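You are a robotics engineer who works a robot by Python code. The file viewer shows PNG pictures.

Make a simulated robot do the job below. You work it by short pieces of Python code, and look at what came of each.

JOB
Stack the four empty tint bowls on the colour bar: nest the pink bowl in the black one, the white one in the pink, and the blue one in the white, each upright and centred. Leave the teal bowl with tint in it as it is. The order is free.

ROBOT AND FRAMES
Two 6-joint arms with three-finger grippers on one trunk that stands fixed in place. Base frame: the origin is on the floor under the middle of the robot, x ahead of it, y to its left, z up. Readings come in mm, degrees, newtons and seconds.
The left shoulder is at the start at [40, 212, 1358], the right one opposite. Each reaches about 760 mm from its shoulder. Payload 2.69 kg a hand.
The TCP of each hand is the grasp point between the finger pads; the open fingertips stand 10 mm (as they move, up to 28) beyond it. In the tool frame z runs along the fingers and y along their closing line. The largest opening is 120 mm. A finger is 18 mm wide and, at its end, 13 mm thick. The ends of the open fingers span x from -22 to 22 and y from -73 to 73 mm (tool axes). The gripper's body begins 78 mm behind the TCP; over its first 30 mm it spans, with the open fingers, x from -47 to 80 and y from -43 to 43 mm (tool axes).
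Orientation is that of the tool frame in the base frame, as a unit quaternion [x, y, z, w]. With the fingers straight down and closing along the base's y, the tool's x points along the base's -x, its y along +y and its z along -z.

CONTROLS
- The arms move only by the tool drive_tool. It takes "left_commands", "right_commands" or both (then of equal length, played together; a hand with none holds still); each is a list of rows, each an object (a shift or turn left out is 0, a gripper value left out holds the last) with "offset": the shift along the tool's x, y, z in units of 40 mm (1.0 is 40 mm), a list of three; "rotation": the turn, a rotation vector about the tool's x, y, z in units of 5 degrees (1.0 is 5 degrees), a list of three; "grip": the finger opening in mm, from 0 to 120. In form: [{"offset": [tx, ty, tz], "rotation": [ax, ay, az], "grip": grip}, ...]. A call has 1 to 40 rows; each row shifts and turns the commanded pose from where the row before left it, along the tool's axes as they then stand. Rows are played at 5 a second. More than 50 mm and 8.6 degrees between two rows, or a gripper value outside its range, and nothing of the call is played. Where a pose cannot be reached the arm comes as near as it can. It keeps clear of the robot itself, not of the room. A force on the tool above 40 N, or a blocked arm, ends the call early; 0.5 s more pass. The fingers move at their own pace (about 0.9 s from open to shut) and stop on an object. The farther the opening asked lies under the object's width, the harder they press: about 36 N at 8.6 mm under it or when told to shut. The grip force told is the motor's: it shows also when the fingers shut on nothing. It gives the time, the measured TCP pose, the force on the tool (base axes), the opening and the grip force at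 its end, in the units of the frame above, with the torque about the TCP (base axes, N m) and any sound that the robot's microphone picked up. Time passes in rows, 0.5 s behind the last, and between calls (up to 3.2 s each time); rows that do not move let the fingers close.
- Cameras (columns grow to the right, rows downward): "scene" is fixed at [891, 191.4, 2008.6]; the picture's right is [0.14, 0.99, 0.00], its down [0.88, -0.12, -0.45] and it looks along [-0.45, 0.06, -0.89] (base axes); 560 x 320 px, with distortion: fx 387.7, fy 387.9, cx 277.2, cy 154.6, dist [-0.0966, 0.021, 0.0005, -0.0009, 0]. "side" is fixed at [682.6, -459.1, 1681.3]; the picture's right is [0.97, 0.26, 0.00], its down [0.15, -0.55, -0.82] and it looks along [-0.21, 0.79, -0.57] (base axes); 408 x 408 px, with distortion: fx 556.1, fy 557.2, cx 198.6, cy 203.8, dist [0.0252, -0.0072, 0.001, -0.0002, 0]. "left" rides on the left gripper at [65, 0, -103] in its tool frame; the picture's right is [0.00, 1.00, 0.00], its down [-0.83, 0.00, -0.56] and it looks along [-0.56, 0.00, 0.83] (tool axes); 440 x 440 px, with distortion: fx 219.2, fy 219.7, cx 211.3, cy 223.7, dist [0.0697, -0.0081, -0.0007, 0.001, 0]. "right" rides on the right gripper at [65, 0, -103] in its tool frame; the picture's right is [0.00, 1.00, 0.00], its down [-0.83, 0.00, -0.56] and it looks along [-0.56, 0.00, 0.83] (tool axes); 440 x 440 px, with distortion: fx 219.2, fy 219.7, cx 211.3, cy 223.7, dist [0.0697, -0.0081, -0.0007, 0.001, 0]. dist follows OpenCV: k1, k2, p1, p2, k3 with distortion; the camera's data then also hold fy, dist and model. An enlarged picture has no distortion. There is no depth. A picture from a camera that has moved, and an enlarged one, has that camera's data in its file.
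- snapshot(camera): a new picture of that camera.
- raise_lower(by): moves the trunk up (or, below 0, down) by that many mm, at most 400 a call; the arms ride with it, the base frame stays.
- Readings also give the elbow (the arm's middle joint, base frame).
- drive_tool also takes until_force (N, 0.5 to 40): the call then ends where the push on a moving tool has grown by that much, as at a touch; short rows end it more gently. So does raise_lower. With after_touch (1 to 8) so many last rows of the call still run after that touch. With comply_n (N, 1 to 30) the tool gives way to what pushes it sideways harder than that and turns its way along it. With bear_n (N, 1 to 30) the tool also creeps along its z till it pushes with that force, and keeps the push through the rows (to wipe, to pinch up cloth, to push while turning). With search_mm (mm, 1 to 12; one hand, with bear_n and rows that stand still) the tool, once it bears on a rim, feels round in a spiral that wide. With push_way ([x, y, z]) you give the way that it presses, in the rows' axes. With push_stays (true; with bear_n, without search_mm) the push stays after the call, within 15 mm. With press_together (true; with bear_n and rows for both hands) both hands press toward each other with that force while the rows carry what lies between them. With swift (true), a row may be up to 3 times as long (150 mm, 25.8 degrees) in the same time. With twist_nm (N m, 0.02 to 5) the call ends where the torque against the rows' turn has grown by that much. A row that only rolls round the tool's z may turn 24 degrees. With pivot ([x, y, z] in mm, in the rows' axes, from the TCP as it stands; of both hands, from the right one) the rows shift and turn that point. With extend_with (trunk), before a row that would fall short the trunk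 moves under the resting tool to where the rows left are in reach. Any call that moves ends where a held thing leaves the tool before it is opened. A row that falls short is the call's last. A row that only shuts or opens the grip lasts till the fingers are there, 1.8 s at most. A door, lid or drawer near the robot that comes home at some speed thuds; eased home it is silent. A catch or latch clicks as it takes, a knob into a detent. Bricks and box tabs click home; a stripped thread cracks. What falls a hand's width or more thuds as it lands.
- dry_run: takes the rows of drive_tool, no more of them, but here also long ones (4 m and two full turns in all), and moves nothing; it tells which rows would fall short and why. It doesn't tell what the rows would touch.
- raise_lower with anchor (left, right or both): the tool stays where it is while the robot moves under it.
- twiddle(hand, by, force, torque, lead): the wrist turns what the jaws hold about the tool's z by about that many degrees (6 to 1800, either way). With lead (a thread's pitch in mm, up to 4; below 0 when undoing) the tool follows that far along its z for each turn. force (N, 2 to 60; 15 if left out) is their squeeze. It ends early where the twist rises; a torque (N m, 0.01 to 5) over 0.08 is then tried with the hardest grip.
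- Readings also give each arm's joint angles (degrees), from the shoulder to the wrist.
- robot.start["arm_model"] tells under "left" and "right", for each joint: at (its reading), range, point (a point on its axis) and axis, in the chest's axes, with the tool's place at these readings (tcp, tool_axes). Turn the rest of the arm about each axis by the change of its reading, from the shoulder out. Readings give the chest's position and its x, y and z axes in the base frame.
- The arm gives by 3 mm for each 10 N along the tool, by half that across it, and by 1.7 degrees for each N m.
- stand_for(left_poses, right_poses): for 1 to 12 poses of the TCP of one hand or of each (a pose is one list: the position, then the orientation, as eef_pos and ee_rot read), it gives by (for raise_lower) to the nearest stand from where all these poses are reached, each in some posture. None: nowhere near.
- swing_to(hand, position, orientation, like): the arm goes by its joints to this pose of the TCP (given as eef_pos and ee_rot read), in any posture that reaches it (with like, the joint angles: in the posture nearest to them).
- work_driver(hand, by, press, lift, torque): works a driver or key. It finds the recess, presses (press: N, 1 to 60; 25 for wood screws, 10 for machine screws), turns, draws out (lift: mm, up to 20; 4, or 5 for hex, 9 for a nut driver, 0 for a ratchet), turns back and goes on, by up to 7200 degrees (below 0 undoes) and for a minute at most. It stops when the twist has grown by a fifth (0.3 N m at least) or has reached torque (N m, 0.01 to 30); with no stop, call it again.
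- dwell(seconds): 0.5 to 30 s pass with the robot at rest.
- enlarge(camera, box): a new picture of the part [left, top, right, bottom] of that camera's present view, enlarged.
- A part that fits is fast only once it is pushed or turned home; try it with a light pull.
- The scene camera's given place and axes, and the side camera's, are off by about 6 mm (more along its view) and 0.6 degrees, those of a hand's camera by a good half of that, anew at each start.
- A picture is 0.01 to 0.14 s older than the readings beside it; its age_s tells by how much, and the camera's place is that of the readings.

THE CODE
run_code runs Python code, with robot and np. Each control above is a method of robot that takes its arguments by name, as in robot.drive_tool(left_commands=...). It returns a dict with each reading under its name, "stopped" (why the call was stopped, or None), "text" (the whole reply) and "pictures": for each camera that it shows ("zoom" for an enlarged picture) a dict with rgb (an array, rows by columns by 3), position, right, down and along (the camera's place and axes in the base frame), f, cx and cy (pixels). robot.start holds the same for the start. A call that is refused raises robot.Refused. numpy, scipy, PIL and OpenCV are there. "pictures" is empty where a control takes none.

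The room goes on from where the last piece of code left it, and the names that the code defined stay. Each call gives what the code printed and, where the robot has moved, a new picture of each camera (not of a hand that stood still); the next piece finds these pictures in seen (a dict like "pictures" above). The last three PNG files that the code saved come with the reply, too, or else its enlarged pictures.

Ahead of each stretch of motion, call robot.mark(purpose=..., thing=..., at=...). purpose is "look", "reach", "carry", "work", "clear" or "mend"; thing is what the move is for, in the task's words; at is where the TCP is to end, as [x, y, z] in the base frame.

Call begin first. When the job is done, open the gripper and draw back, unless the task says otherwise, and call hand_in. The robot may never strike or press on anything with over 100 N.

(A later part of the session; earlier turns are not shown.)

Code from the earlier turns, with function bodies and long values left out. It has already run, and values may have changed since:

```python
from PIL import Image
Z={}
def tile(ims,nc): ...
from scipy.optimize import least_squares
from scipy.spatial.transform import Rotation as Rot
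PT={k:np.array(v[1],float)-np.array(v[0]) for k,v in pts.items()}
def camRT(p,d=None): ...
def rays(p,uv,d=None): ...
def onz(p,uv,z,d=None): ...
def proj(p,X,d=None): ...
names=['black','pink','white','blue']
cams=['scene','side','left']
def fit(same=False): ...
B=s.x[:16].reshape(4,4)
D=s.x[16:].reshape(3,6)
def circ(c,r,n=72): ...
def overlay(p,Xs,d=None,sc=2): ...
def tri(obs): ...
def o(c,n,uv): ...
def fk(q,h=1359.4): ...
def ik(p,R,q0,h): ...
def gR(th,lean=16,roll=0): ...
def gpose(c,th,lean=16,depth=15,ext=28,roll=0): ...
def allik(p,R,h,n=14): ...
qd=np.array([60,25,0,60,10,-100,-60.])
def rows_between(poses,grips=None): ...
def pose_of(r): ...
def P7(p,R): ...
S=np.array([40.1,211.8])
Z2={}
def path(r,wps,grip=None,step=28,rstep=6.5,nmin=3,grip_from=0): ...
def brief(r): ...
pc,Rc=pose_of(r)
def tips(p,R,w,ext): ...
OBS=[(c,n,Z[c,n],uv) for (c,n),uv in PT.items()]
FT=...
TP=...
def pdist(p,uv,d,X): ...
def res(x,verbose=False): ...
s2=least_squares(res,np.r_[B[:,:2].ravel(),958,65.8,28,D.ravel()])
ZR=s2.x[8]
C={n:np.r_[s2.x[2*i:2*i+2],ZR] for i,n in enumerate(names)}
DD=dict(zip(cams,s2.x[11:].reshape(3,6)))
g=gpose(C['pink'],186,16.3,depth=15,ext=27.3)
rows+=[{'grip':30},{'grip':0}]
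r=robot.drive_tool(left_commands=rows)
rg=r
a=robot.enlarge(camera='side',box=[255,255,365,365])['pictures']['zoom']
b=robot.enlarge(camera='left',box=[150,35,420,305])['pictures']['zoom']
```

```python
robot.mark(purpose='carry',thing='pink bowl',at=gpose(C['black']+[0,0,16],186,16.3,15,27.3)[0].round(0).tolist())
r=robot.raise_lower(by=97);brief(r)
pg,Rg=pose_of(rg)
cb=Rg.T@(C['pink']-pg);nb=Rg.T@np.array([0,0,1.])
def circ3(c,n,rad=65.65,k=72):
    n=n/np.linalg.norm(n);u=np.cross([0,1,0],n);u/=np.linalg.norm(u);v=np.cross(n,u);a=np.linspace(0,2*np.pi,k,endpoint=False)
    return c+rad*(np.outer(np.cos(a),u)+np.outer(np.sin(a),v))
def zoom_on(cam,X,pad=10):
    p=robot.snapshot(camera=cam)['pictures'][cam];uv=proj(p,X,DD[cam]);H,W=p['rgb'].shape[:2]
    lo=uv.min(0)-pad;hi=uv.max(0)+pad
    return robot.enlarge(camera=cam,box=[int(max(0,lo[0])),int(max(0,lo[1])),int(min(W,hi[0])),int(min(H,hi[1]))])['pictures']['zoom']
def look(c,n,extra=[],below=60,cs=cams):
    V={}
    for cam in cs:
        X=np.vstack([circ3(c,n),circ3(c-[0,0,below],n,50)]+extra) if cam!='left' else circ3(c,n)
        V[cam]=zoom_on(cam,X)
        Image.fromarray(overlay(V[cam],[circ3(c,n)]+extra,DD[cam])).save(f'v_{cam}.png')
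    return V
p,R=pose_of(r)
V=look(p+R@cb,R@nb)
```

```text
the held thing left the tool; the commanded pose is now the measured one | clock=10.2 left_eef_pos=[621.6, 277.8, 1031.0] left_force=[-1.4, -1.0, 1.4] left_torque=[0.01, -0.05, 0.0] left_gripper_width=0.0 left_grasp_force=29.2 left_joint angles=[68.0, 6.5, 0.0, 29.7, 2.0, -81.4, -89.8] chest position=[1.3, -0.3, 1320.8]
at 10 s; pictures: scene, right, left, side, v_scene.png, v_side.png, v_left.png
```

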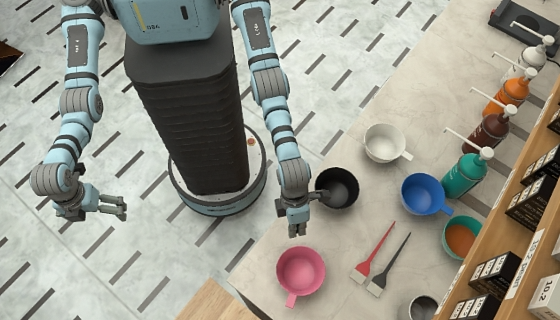

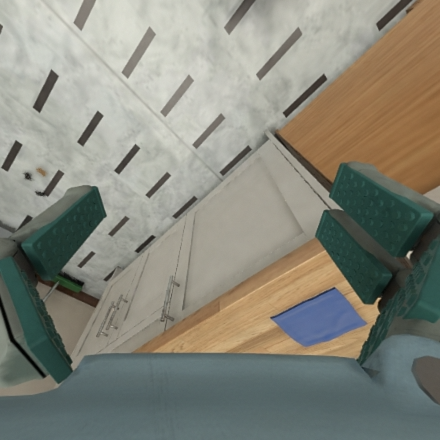

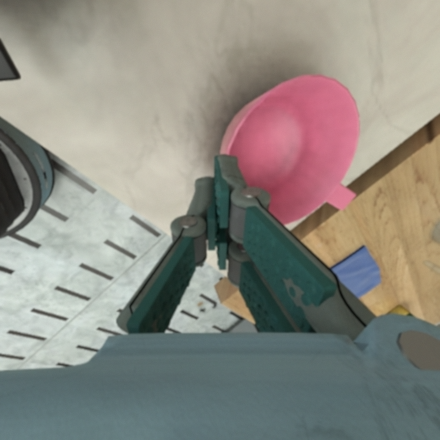

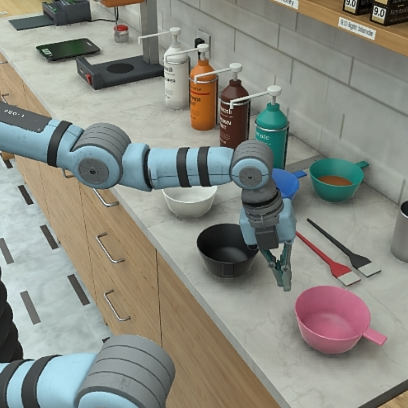

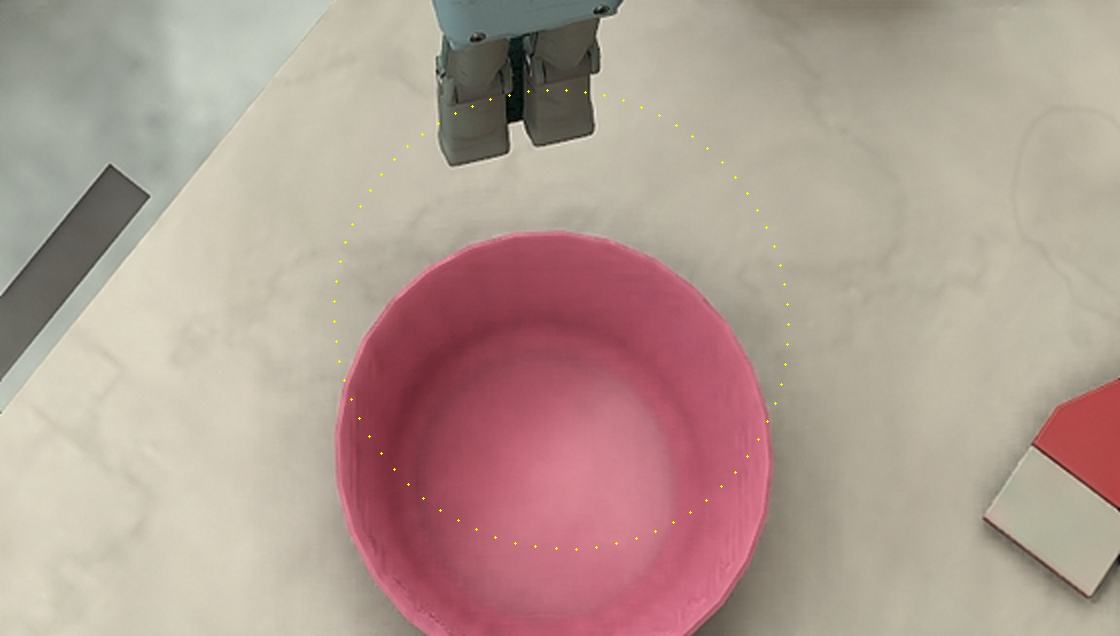

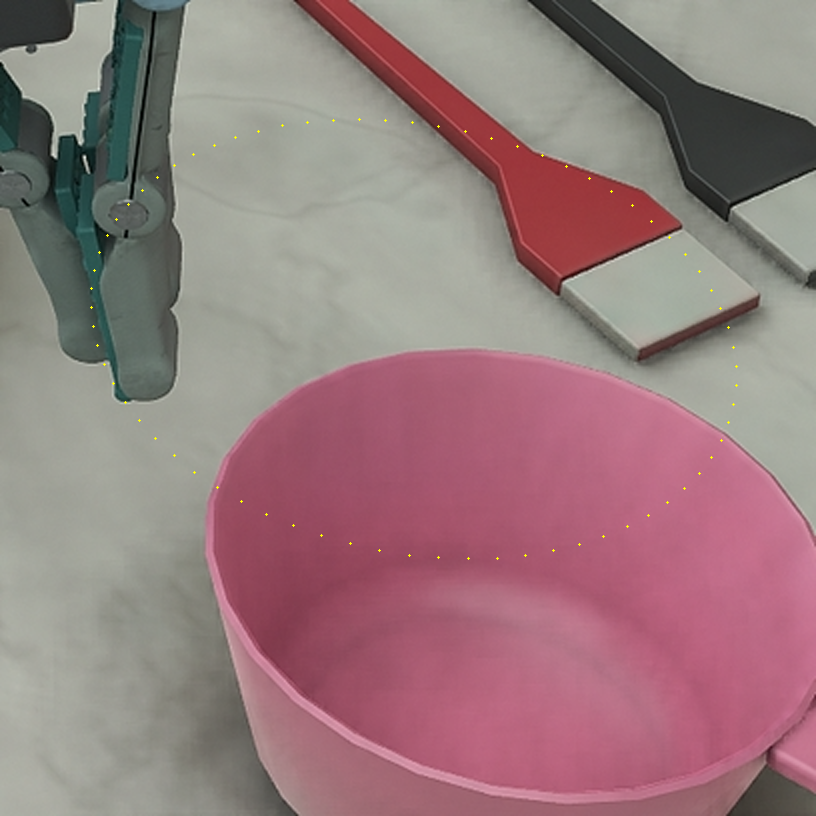

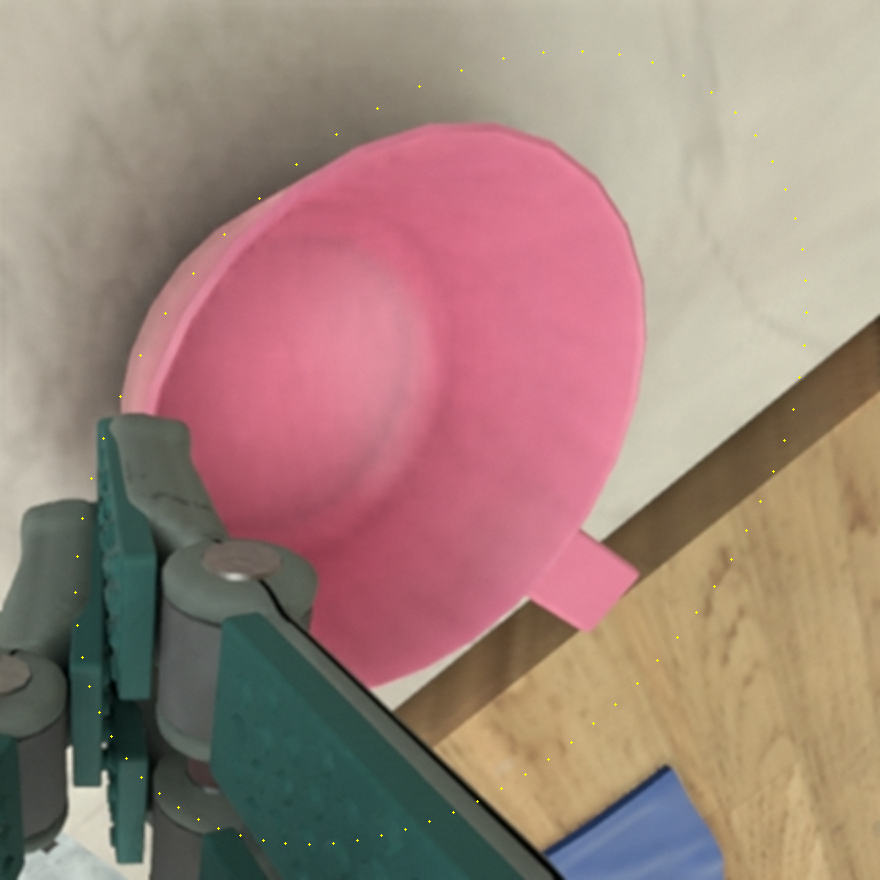

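```python
print(r['text'])
rim=circ(C['pink'],65.65,720);rt=(rim-pg)@Rg
for x in (-22,-9,0,9,22):
    m=(rt[:,1]<20);i=np.argmin(np.abs(rt[:,0]-x)+1e3*~m);print(x,rt[i])
edge=np.array([(x,y,z) for x,y in ((-22,3.5),(-9,-3.5),(9,-3.5),(22,3.5)) for z in (27.3,22.3,17.3,12.3,7.3,2.3,-2.7,-7.7)])@Rg.T+pg
near=rim[(np.abs(rt[:,0])<23)&(rt[:,1]<20)][::4]
ia=overlay(a,[near,edge],DD['side'],sc=6)[450:1450,100:900]
ib=overlay(b,[near,edge],DD['left'],sc=5)[850:1950,200:1000]
Image.fromarray(tile([ia,ib],2)).save('a.png')
V=look(C['pink']+[28,0,0],np.array([0,0,1.]),cs=['scene','side'])
V['left']=zoom_on('left',circ(C['pink']+[28,0,0],68))
```

```text
clock: 10.2
left_eef_pos: [621.6, 277.8, 1031.0]
left_ee_rot: [0.663, 0.735, 0.108, 0.092]
left_force: [-1.4, -1.0, 1.4]
left_torque: [0.01, -0.05, 0.0]
left_gripper_width: 0.0
left_grasp_force: 29.2
left_joint angles: [68.0, 6.5, 0.0, 29.7, 2.0, -81.4, -89.8]
left_elbow: [320.0, 246.6, 1237.5]
right_eef_pos: [552.5, -212.0, 1104.4]
right_ee_rot: [-0.001, 1.0, 0.0, 0.001]
right_force: [-0.2, 0.6, 0.9]
right_torque: [0.04, -0.06, -0.01]
right_gripper_width: 120.3
right_grasp_force: 0.1
right_joint angles: [69.5, 0.0, 0.0, 46.6, 0.0, -116.0, 0.0]
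right_elbow: [324.0, -211.9, 1243.2]
trunk travel left (down, up): [-447.0, 50.0]
chest position: [1.3, -0.3, 1320.8]
chest axes: [[1.0, 0.0, -0.0006], [0.0, 1.0, 0.0001], [0.0006, -0.0001, 1.0]]
stopped: the held thing left the tool; the commanded pose is now the measured one
-22 [-21.96   2.09  13.64]
-9 [-9.16 -0.82 12.88]
0 [-0.01 -1.37 12.79]
9 [ 9.12 -0.69 13.06]
22 [21.86  2.4  14.08]
at 10 s; pictures: a.png, v_scene.png, v_side.png
```

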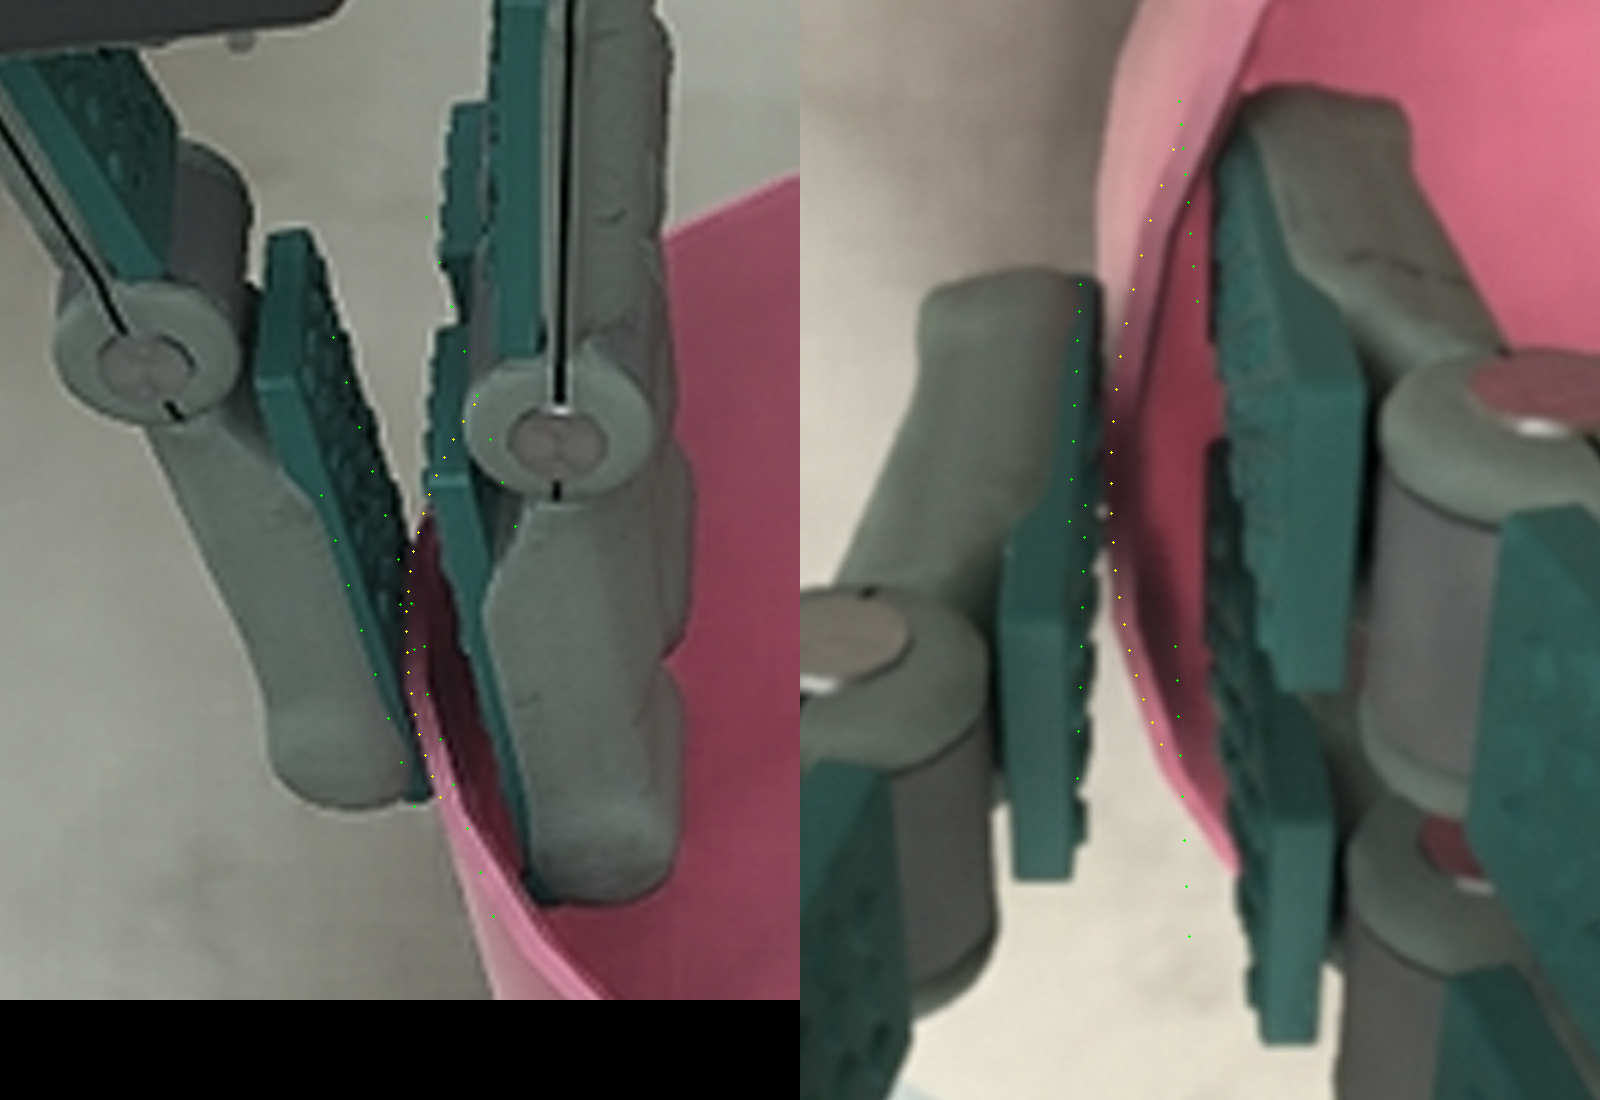

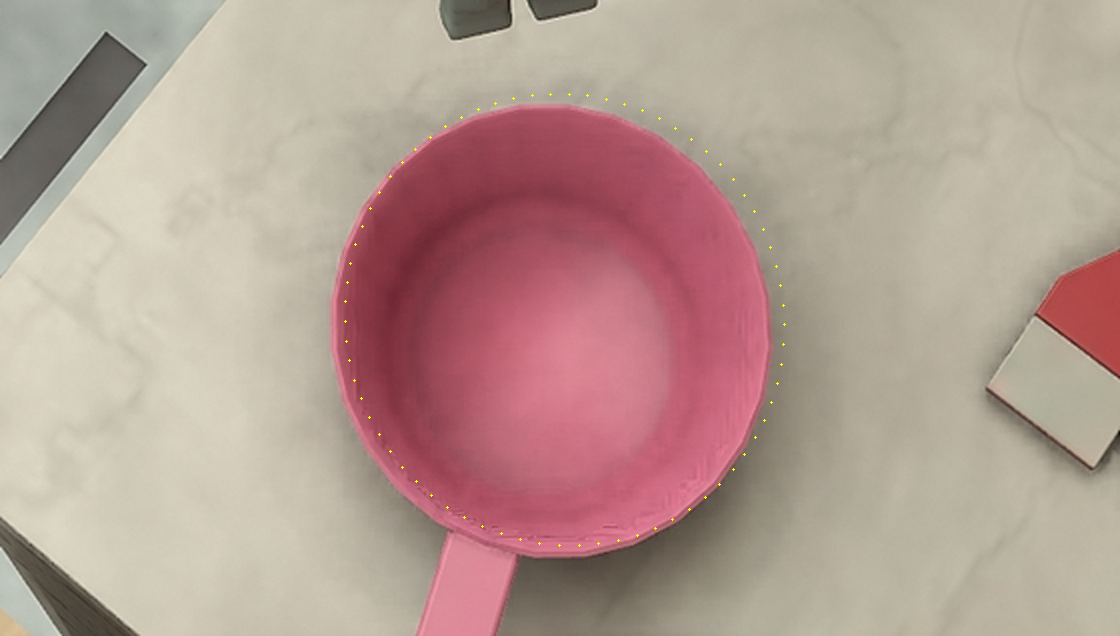

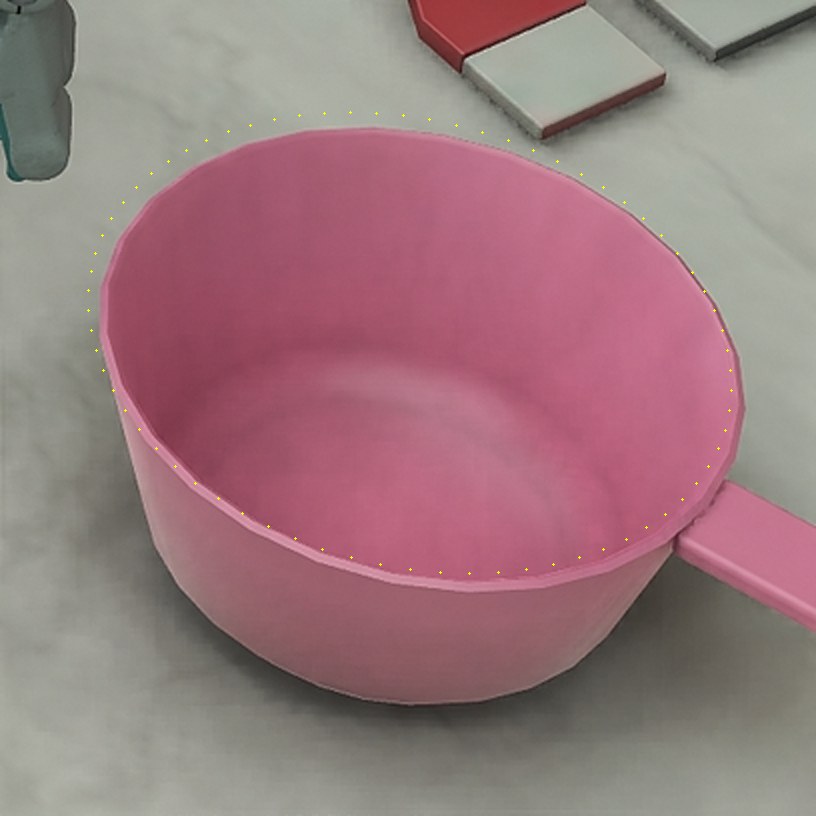

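```python
def fit_rim(obs,c0,free_z=False,tilt=False,rad=65.8):
    def unpack(x):
        c=np.array([x[0],x[1],x[2] if free_z else c0[2]]);n=np.array([x[3],x[4],1.]) if tilt else np.array([0,0,1.])
        return c,n/np.linalg.norm(n)
    def res(x):
        c,n=unpack(x);o=[]
        for cam,p,uv in obs:
            t,v=rays(p,uv,DD[cam]);X=t+v*(((c-t)@n)/(v@n))[:,None]
            o+=list(np.linalg.norm(X-c,axis=1)-rad)
        return np.array(o)
    s=least_squares(res,np.r_[c0,0,0],loss='soft_l1');c,n=unpack(s.x)
    return c,n,s.fun.std()
u1=np.array([(525,105),(570,105),(625,119),(675,148),(718,188),(750,235),(768,290),(771,345),(761,402),(736,455),(698,500),(650,534),(597,553),(540,557),(390,484),(356,433),(336,378),(331,320),(339,262),(363,207),(400,162),(455,122)])/2-.25
u2=np.array([(305,131),(380,127),(455,135),(530,155),(600,190),(665,238),(712,293),(738,352),(746,410),(733,465),(620,572),(548,589),(470,592),(385,581),(300,555),(222,515),(160,462),(118,400),(100,340),(101,285),(122,232),(165,187),(230,151)])/2-.25
ob=[('scene',V['scene'],u1),('side',V['side'],u2)]
print(fit_rim(ob,C['pink']+[30,0,0],True,True))
c,_,e=fit_rim(ob,C['pink']+[30,0,0]);print(c,e,np.linalg.norm(c[:2]-S),np.degrees(np.arctan2(*(c[:2]-S)[::-1])))
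C['pink0']=C['pink'];C['pink']=c
for h in (1225,1205):
  for l in (22,23,24,25):
    p,R=gpose(c,186,l,27,27.3);q,e=ik(p,R,qd,h);w=p-220.4*R[:,2]
    print(h,l,q.round(0),round(e,1),np.linalg.norm(w-np.r_[S,h]).round(1))
```

```text
(array([718.85, 280.07, 961.1 ]), array([-0.01, -0.01,  1.  ]), np.float64(0.3243319864731253))
[718.88 280.32 960.65] 0.4362155832804276 682.2298826631815 5.764180958445241
1225 22 [ 78.   6.   0.  12.   1. -67. -90.] 3.7 540.1
1225 23 [ 78.   6.   0.  12.   1. -67. -90.] 1.2 536.7
1225 24 [ 74.   6.   0.  21.   1. -71. -89.] 0.0 533.3
1225 25 [ 71.   6.   0.  28.   2. -73. -89.] 0.0 530.0
1205 22 [ 80.   6.   0.  12.   1. -70. -90.] 2.3 538.3
1205 23 [ 79.   6.   0.  15.   1. -71. -90.] 0.0 534.8
1205 24 [ 74.   6.   0.  25.   1. -75. -89.] 0.0 531.4
1205 25 [ 71.   6.   0.  31.   2. -77. -89.] 0.0 528.0
at 10 s; pictures: none, as the robot has not moved
```

```python
def gpose2(c,th,lean,depth,yoff):
    R,rr=gR(th,lean)
    return np.array(c)+65.6*rr+R[:,1]*yoff+R[:,2]*(depth-27.3),R
g=gpose2(C['pink'],185.8,23.5,27,-0.5);pre=gpose2(C['pink'],185.8,22,-14,1);print(g[0],pre[0])
robot.mark(purpose='mend',thing='pink bowl',at=g[0].round(0).tolist())
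r=robot.raise_lower(by=-115,anchor='left');brief(r)
rows,_=path(r,[pre,g],grip=34,step=14)
d=robot.dry_run(left_commands=rows)['text'];print(len(rows),d)
if d=='every row is in reach' and r['stopped'] is None:
    r=robot.drive_tool(left_commands=rows);brief(r)
    p,R=pose_of(r);print(R.T@(C['pink']-p),g[1].T@(C['pink']-g[0]))
    V=look(C['pink'],np.array([0,0,1.]),extra=[tips(p,R,34,27.7)])
```

```text
[653.04 273.63 960.72] [639.15 272.22 999.31]
None | clock=12.9 left_eef_pos=[622.3, 278.8, 1034.5] left_force=[0.5, 0.2, -0.1] left_torque=[-0.02, 0.01, 0.0] left_gripper_width=0.0 left_grasp_force=29.0 left_joint angles=[78.8, 6.7, 0.0, 34.7, 1.0, -97.1, -90.1] chest position=[0.8, 0.5, 1204.1]
8 every row is in reach
None | clock=14.9 left_eef_pos=[652.5, 272.6, 959.4] left_force=[-0.1, -0.1, 0.7] left_torque=[0.04, -0.02, 0.0] left_gripper_width=34.1 left_grasp_force=0.0 left_joint angles=[73.0, 5.8, 0.0, 27.2, 1.3, -76.9, -89.1] chest position=[0.9, 0.4, 1204.1]
[ 0.66 61.8  25.46] [ 0.   60.66 26.46]
at 15 s; pictures: scene, right, left, side, v_scene.png, v_side.png, v_left.png
```

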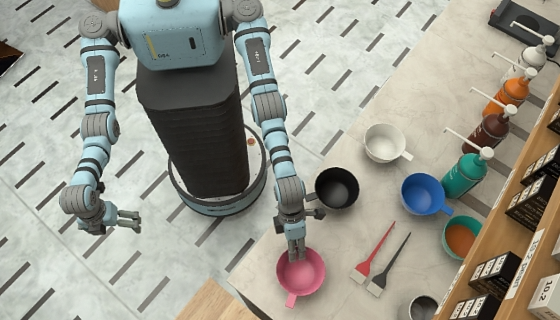

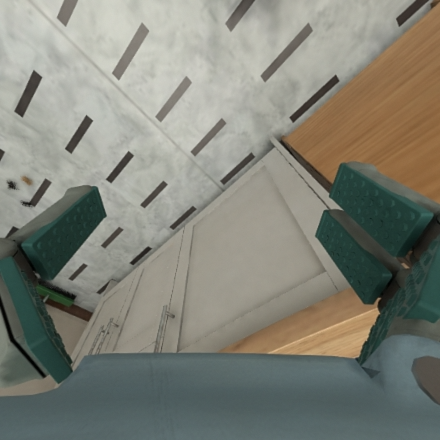

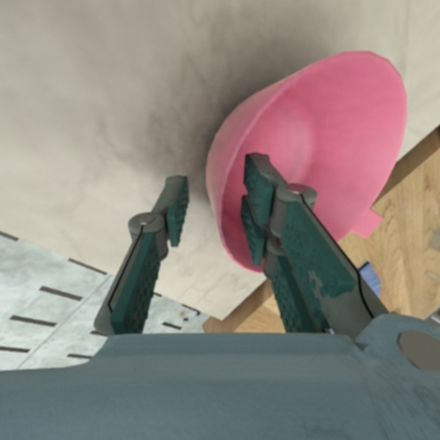

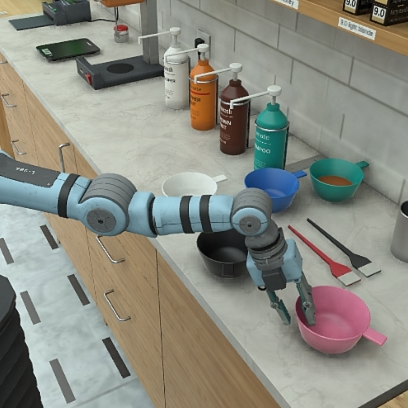

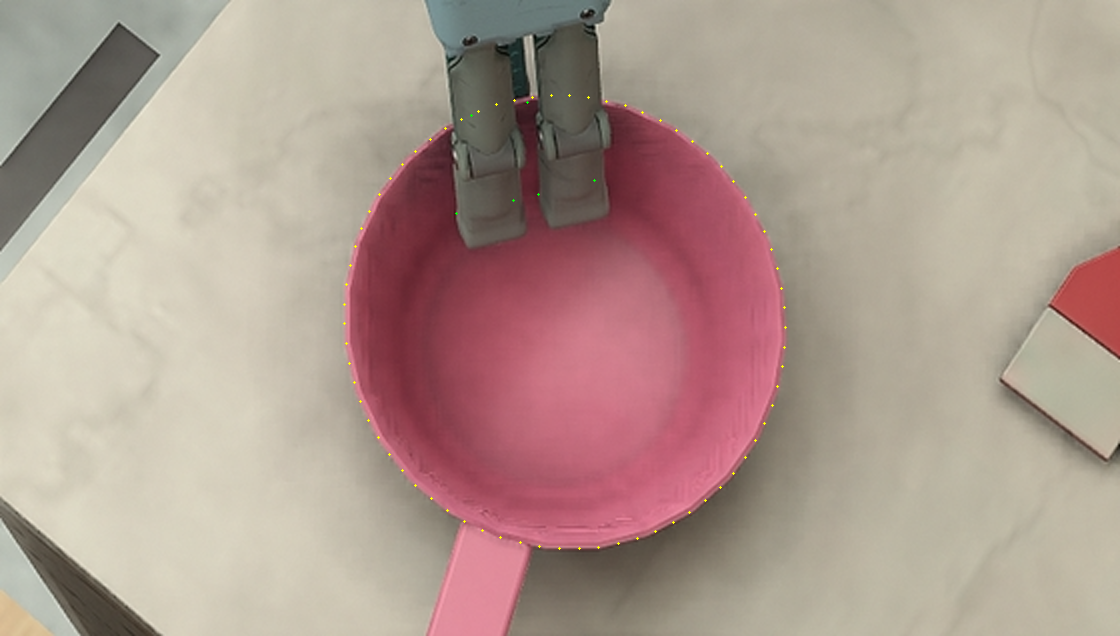

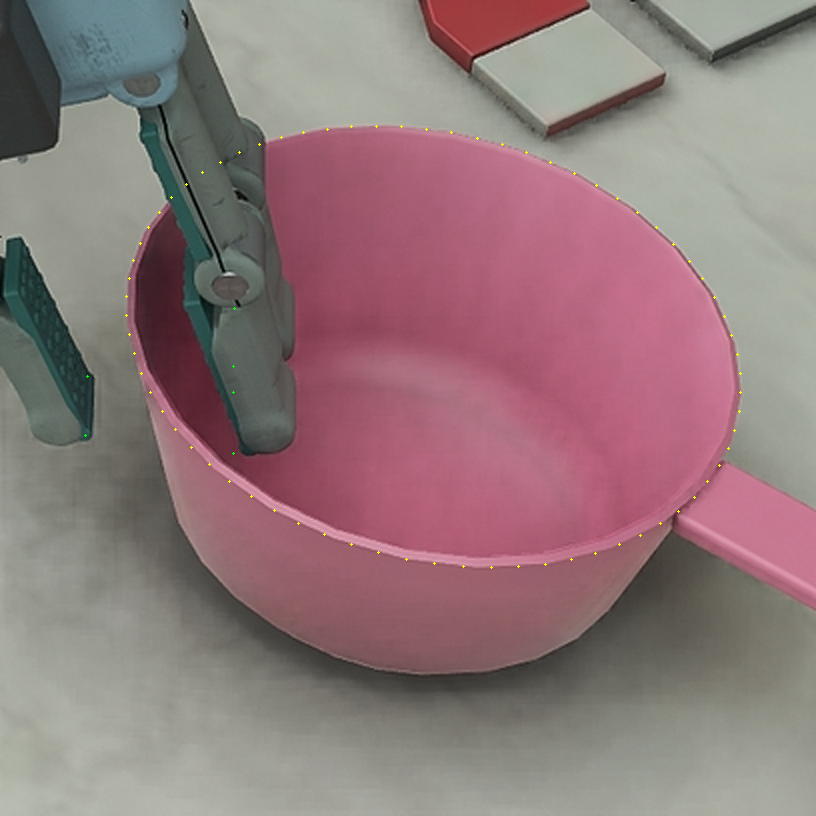

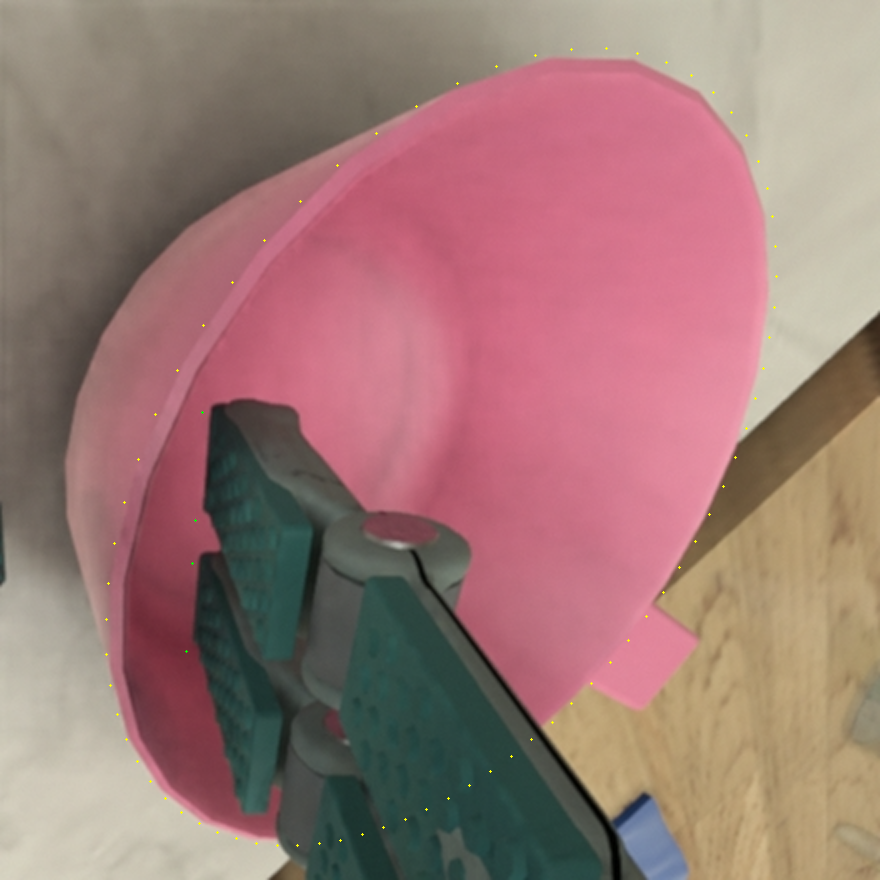

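```python
p,R=pose_of(r)
rows,_=path(r,[(p+[-10,0,22],R)],step=7)
rows=[{'grip':3},{}]+rows
print(robot.dry_run(left_commands=rows)['text'])
robot.mark(purpose='carry',thing='pink bowl',at=gpose2(C['black']+[0,0,28],180,16,27,1.5)[0].round(0).tolist())
r=robot.drive_tool(left_commands=rows);brief(r)
gp,gRr=gpose2(C['pink'],185.8,16.3,28,1.5);cb=gRr.T@(C['pink']-gp);nb=gRr.T@np.array([0,0,1.])
p,R=pose_of(r)
V=look(p+R@cb,R@nb,extra=[tips(p,R,r['left_gripper_width'],27.3)])
```

```text
every row is in reach
None | clock=17.0 left_eef_pos=[642.6, 274.3, 981.1] left_force=[-0.8, -0.7, -0.9] left_torque=[-0.01, 0.03, 0.02] left_gripper_width=8.9 left_grasp_force=26.6 left_joint angles=[69.4, 6.1, 0.0, 40.6, 1.8, -86.7, -89.0] chest position=[0.9, 0.4, 1204.1]
at 17 s; pictures: scene, left, side, v_scene.png, v_side.png, v_left.png
```

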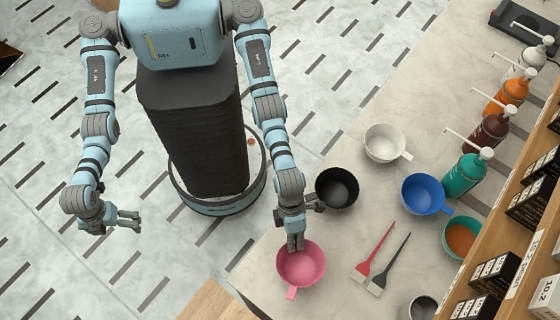

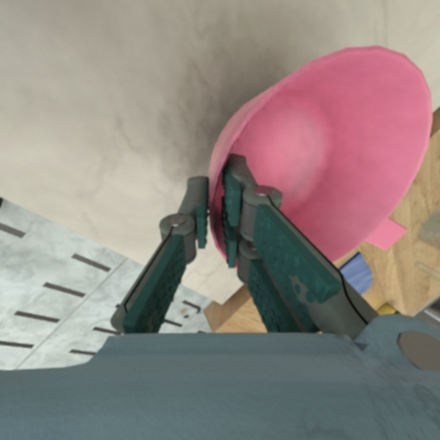

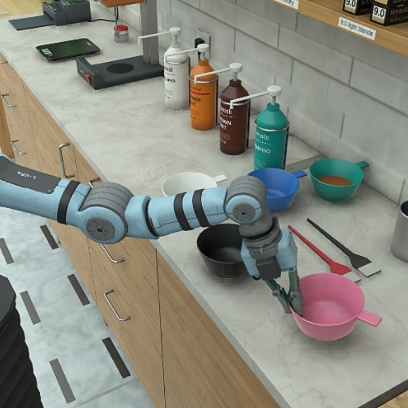

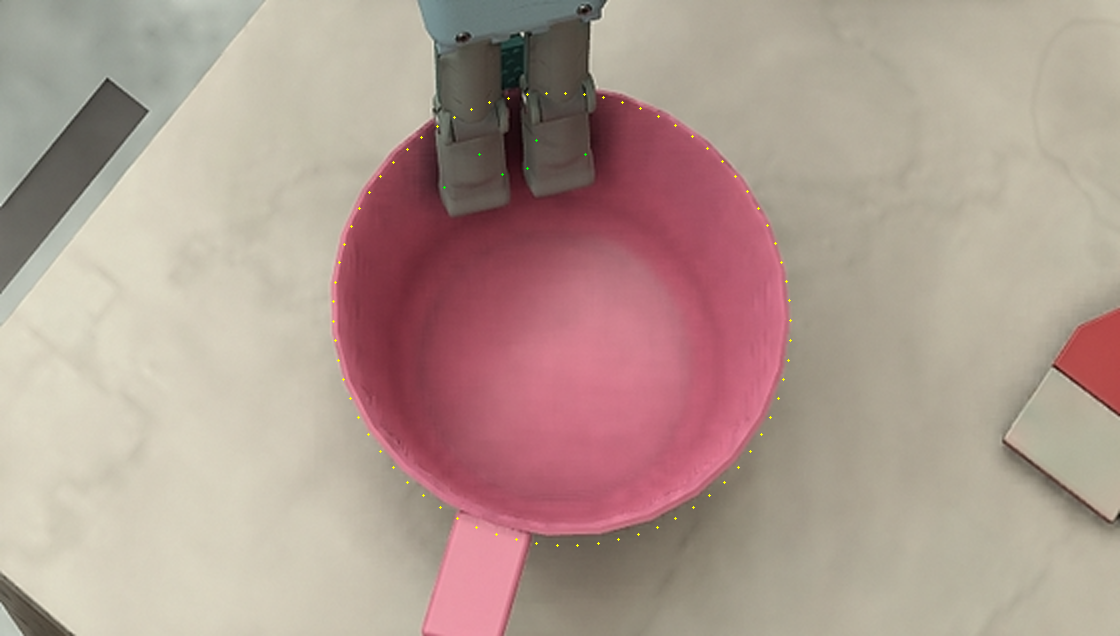

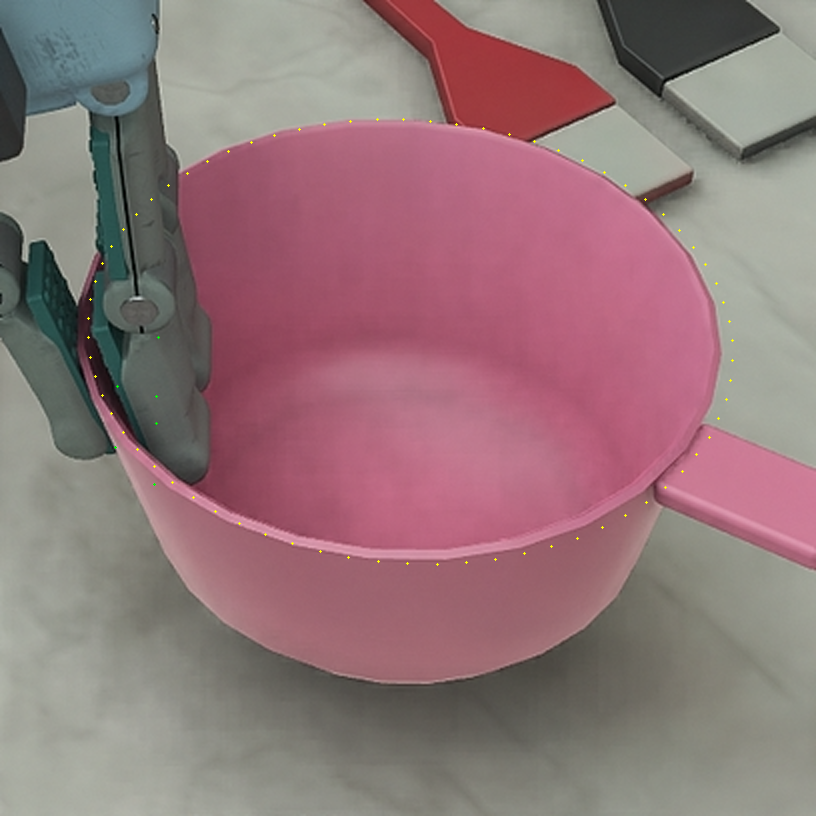

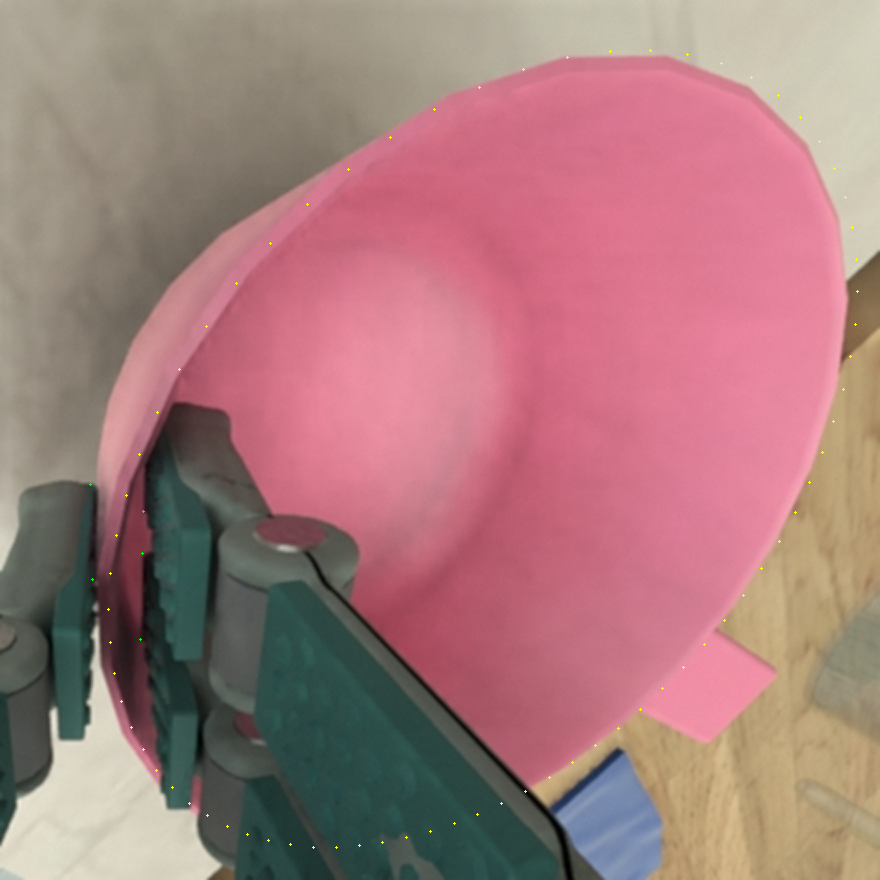

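```python
u1=np.array([(620,92),(670,115),(715,150),(752,198),(778,250),(789,305),(785,365),(765,420),(732,467),(690,502),(638,527),(582,536),(415,480),(375,437),(347,385),(333,330),(335,272),(350,215),(380,165),(425,123)])/2-.25
u2=np.array([(230,149),(300,128),(375,120),(450,123),(525,139),(595,170),(652,207),(695,255),(717,305),(721,360),(707,415),(630,510),(560,541),(490,557),(410,562),(330,554),(255,531),(185,495),(130,447),(92,390),(77,335),(85,280)])/2-.25
c,n,e=fit_rim([('scene',V['scene'],u1),('side',V['side'],u2)],p+R@cb,True,True)
cb=R.T@(c-p);nb=R.T@n;print(c,n,e,cb,nb*100)
def place_pose(c,th,cb,nb):
    R,_=gR(th,16);n=R@nb;ax=np.cross(n,[0,0,1.]);R=Rot.from_rotvec(ax/np.linalg.norm(ax)*np.arcsin(np.linalg.norm(ax))).as_matrix()@R
    return np.array(c)-R@cb,R
hov=place_pose(C['black']+[0,0,74],176,cb,nb)
via=place_pose(C['black']+[25,-18,88],177,cb,nb)
for ps in (via,hov): print(ps[0],ik(*ps,qd,1289))
r=robot.raise_lower(by=85,until_force=15);brief(r)
if r['stopped'] is None:
    rows,_=path(r,[via,hov],step=22)
    d=robot.dry_run(left_commands=rows)['text'];print(len(rows),d)
    if d=='every row is in reach':
        r=robot.drive_tool(left_commands=rows);brief(r)
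p,R=pose_of(r);print(p+R@cb,R@nb*100)
V=look(p+R@cb,R@nb,extra=[circ(C['black'],65.65)])
```

```text
[703.82 280.93 989.1 ] [-0.12 -0.01  0.99] 0.47512469664349993 [ 0.14 59.72 17.  ] [  0.5   27.88 -96.03]
[ 463.    405.8  1048.32] (array([  37.88,   38.67,    0.  ,   91.66,   39.72, -112.99,  -91.59]), np.float64(5.7054784264477005e-12))
[ 438.07  424.88 1034.32] (array([  30.48,   46.12,    0.  ,   94.95,   48.04, -107.67,  -89.9 ]), np.float64(4.945980326472055e-13))
None | clock=22.8 left_eef_pos=[643.2, 275.1, 1066.7] left_force=[-0.1, 0.7, 0.5] left_torque=[0.02, 0.08, -0.01] left_gripper_width=8.9 left_grasp_force=26.8 left_joint angles=[69.8, 6.1, 0.0, 40.1, 1.8, -86.7, -89.0] chest position=[0.6, 0.7, 1288.1]
14 every row is in reach
None | clock=26.2 left_eef_pos=[438.0, 426.5, 1033.2] left_force=[0.5, 1.6, -0.6] left_torque=[-0.06, 0.1, -0.01] left_gripper_width=8.9 left_grasp_force=26.7 left_joint angles=[30.3, 46.5, 0.0, 94.6, 48.8, -107.2, -90.1] chest position=[0.5, 0.7, 1288.1]
[ 499.94  422.11 1033.61] [ -0.11   0.61 100.  ]
at 26 s; pictures: scene, right, left, side, v_scene.png, v_side.png, v_left.png
```

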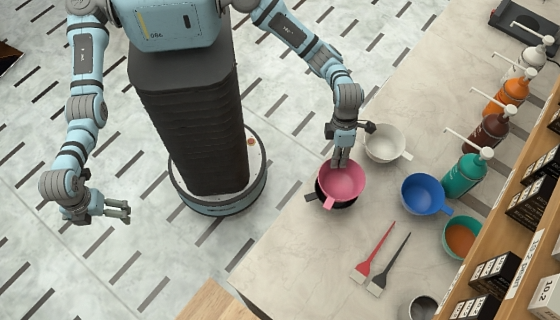

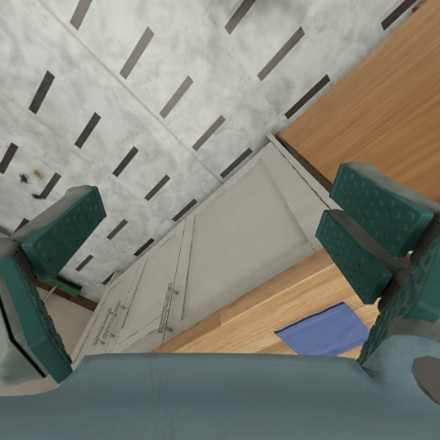

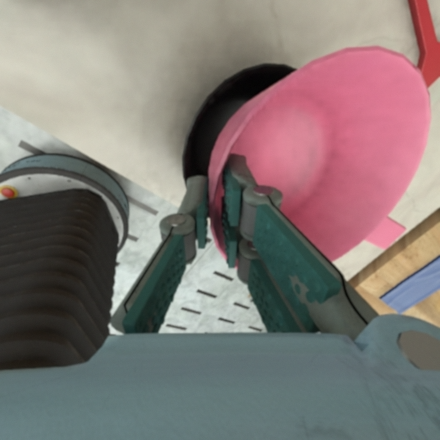

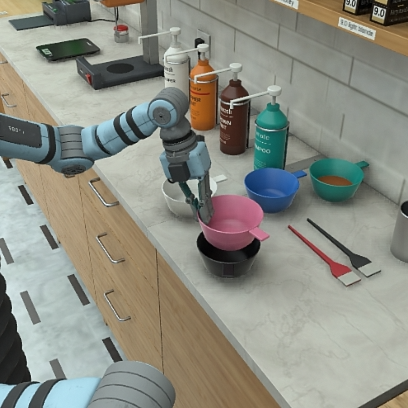

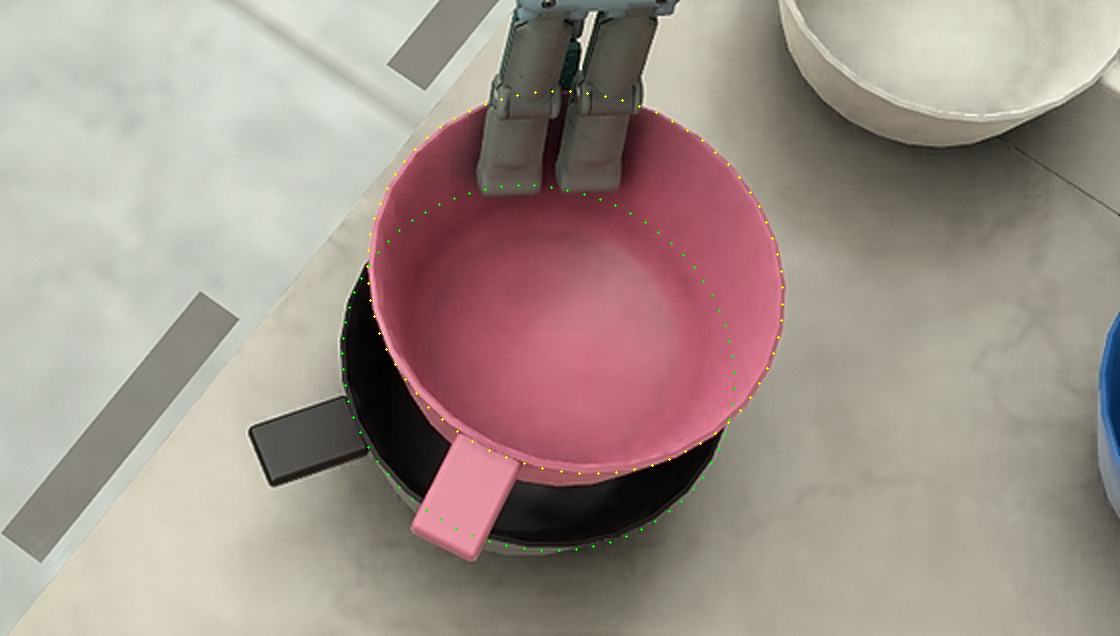

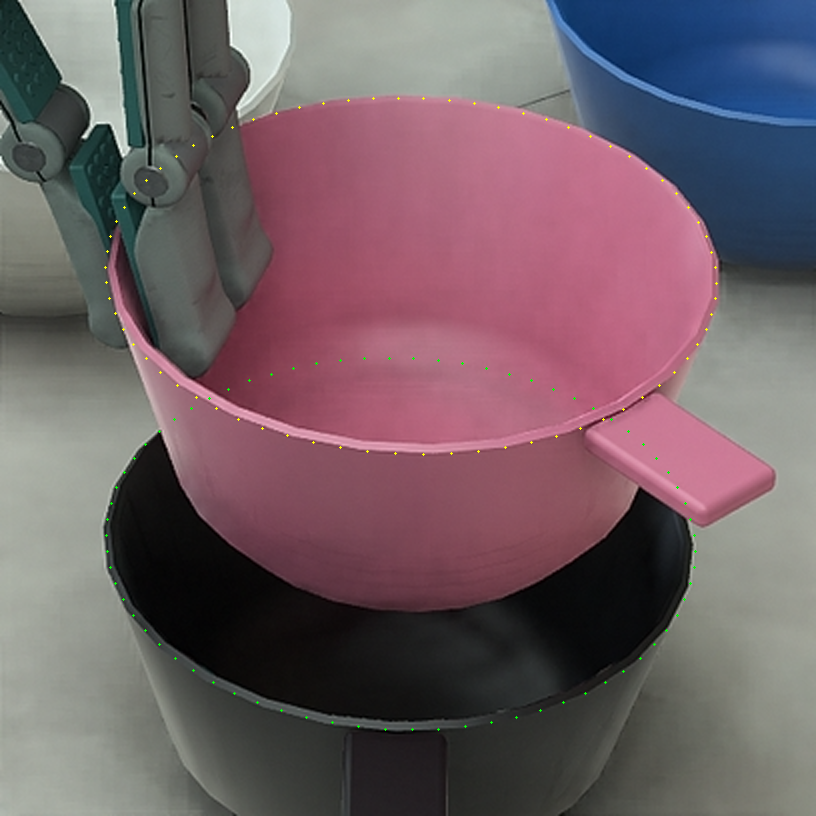

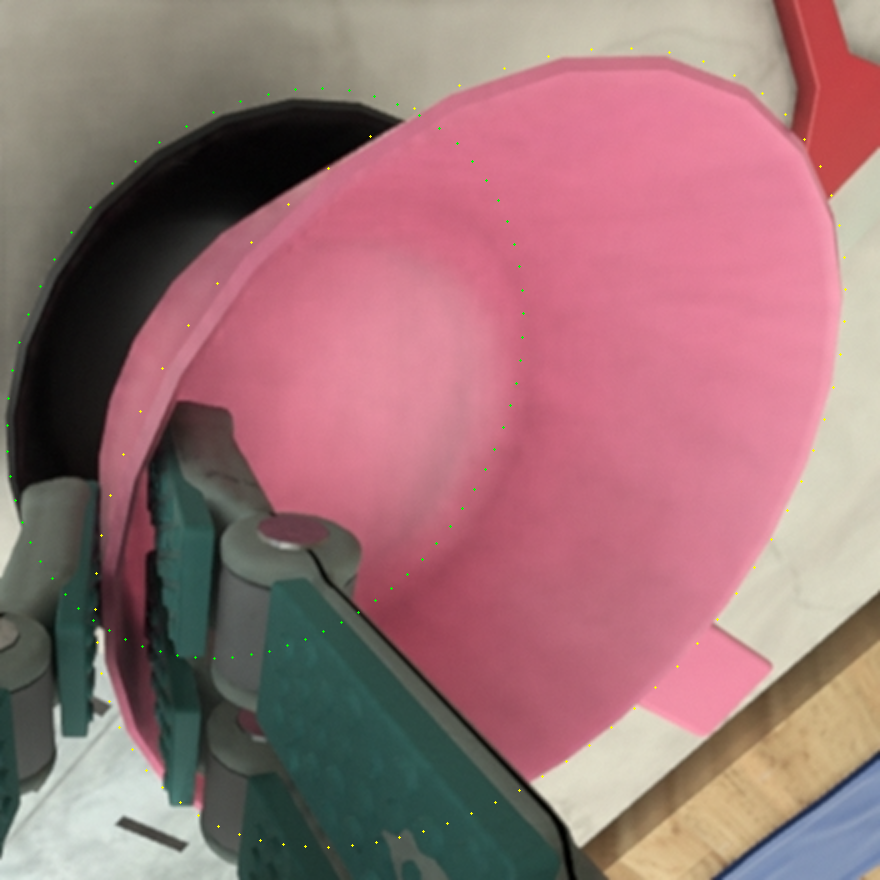

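```python
pl=place_pose(C['black']+[0,0,30],176,cb,nb)
rows,_=path(r,[pl],step=8)
print(robot.dry_run(left_commands=rows)['text'])
r=robot.drive_tool(left_commands=rows,until_force=4);brief(r)
p,R=pose_of(r);print(p+R@cb-C['black'],R@nb*100)
V=look(p+R@cb,R@nb,extra=[circ(C['black'],65.65)],below=90,cs=['scene','side'])
```

```text
every row is in reach
None | clock=28.5 left_eef_pos=[438.9, 424.9, 990.3] left_force=[-1.3, 1.2, 1.4] left_torque=[-0.04, 0.06, 0.0] left_gripper_width=8.9 left_grasp_force=26.7 left_joint angles=[25.2, 44.1, 0.0, 93.0, 45.1, -101.1, -91.9] chest position=[-0.4, 0.7, 1288.7]
[ 0.83 -0.1  30.13] [ -0.28  -0.36 100.  ]
at 28 s; pictures: scene, left, side, v_scene.png, v_side.png
```

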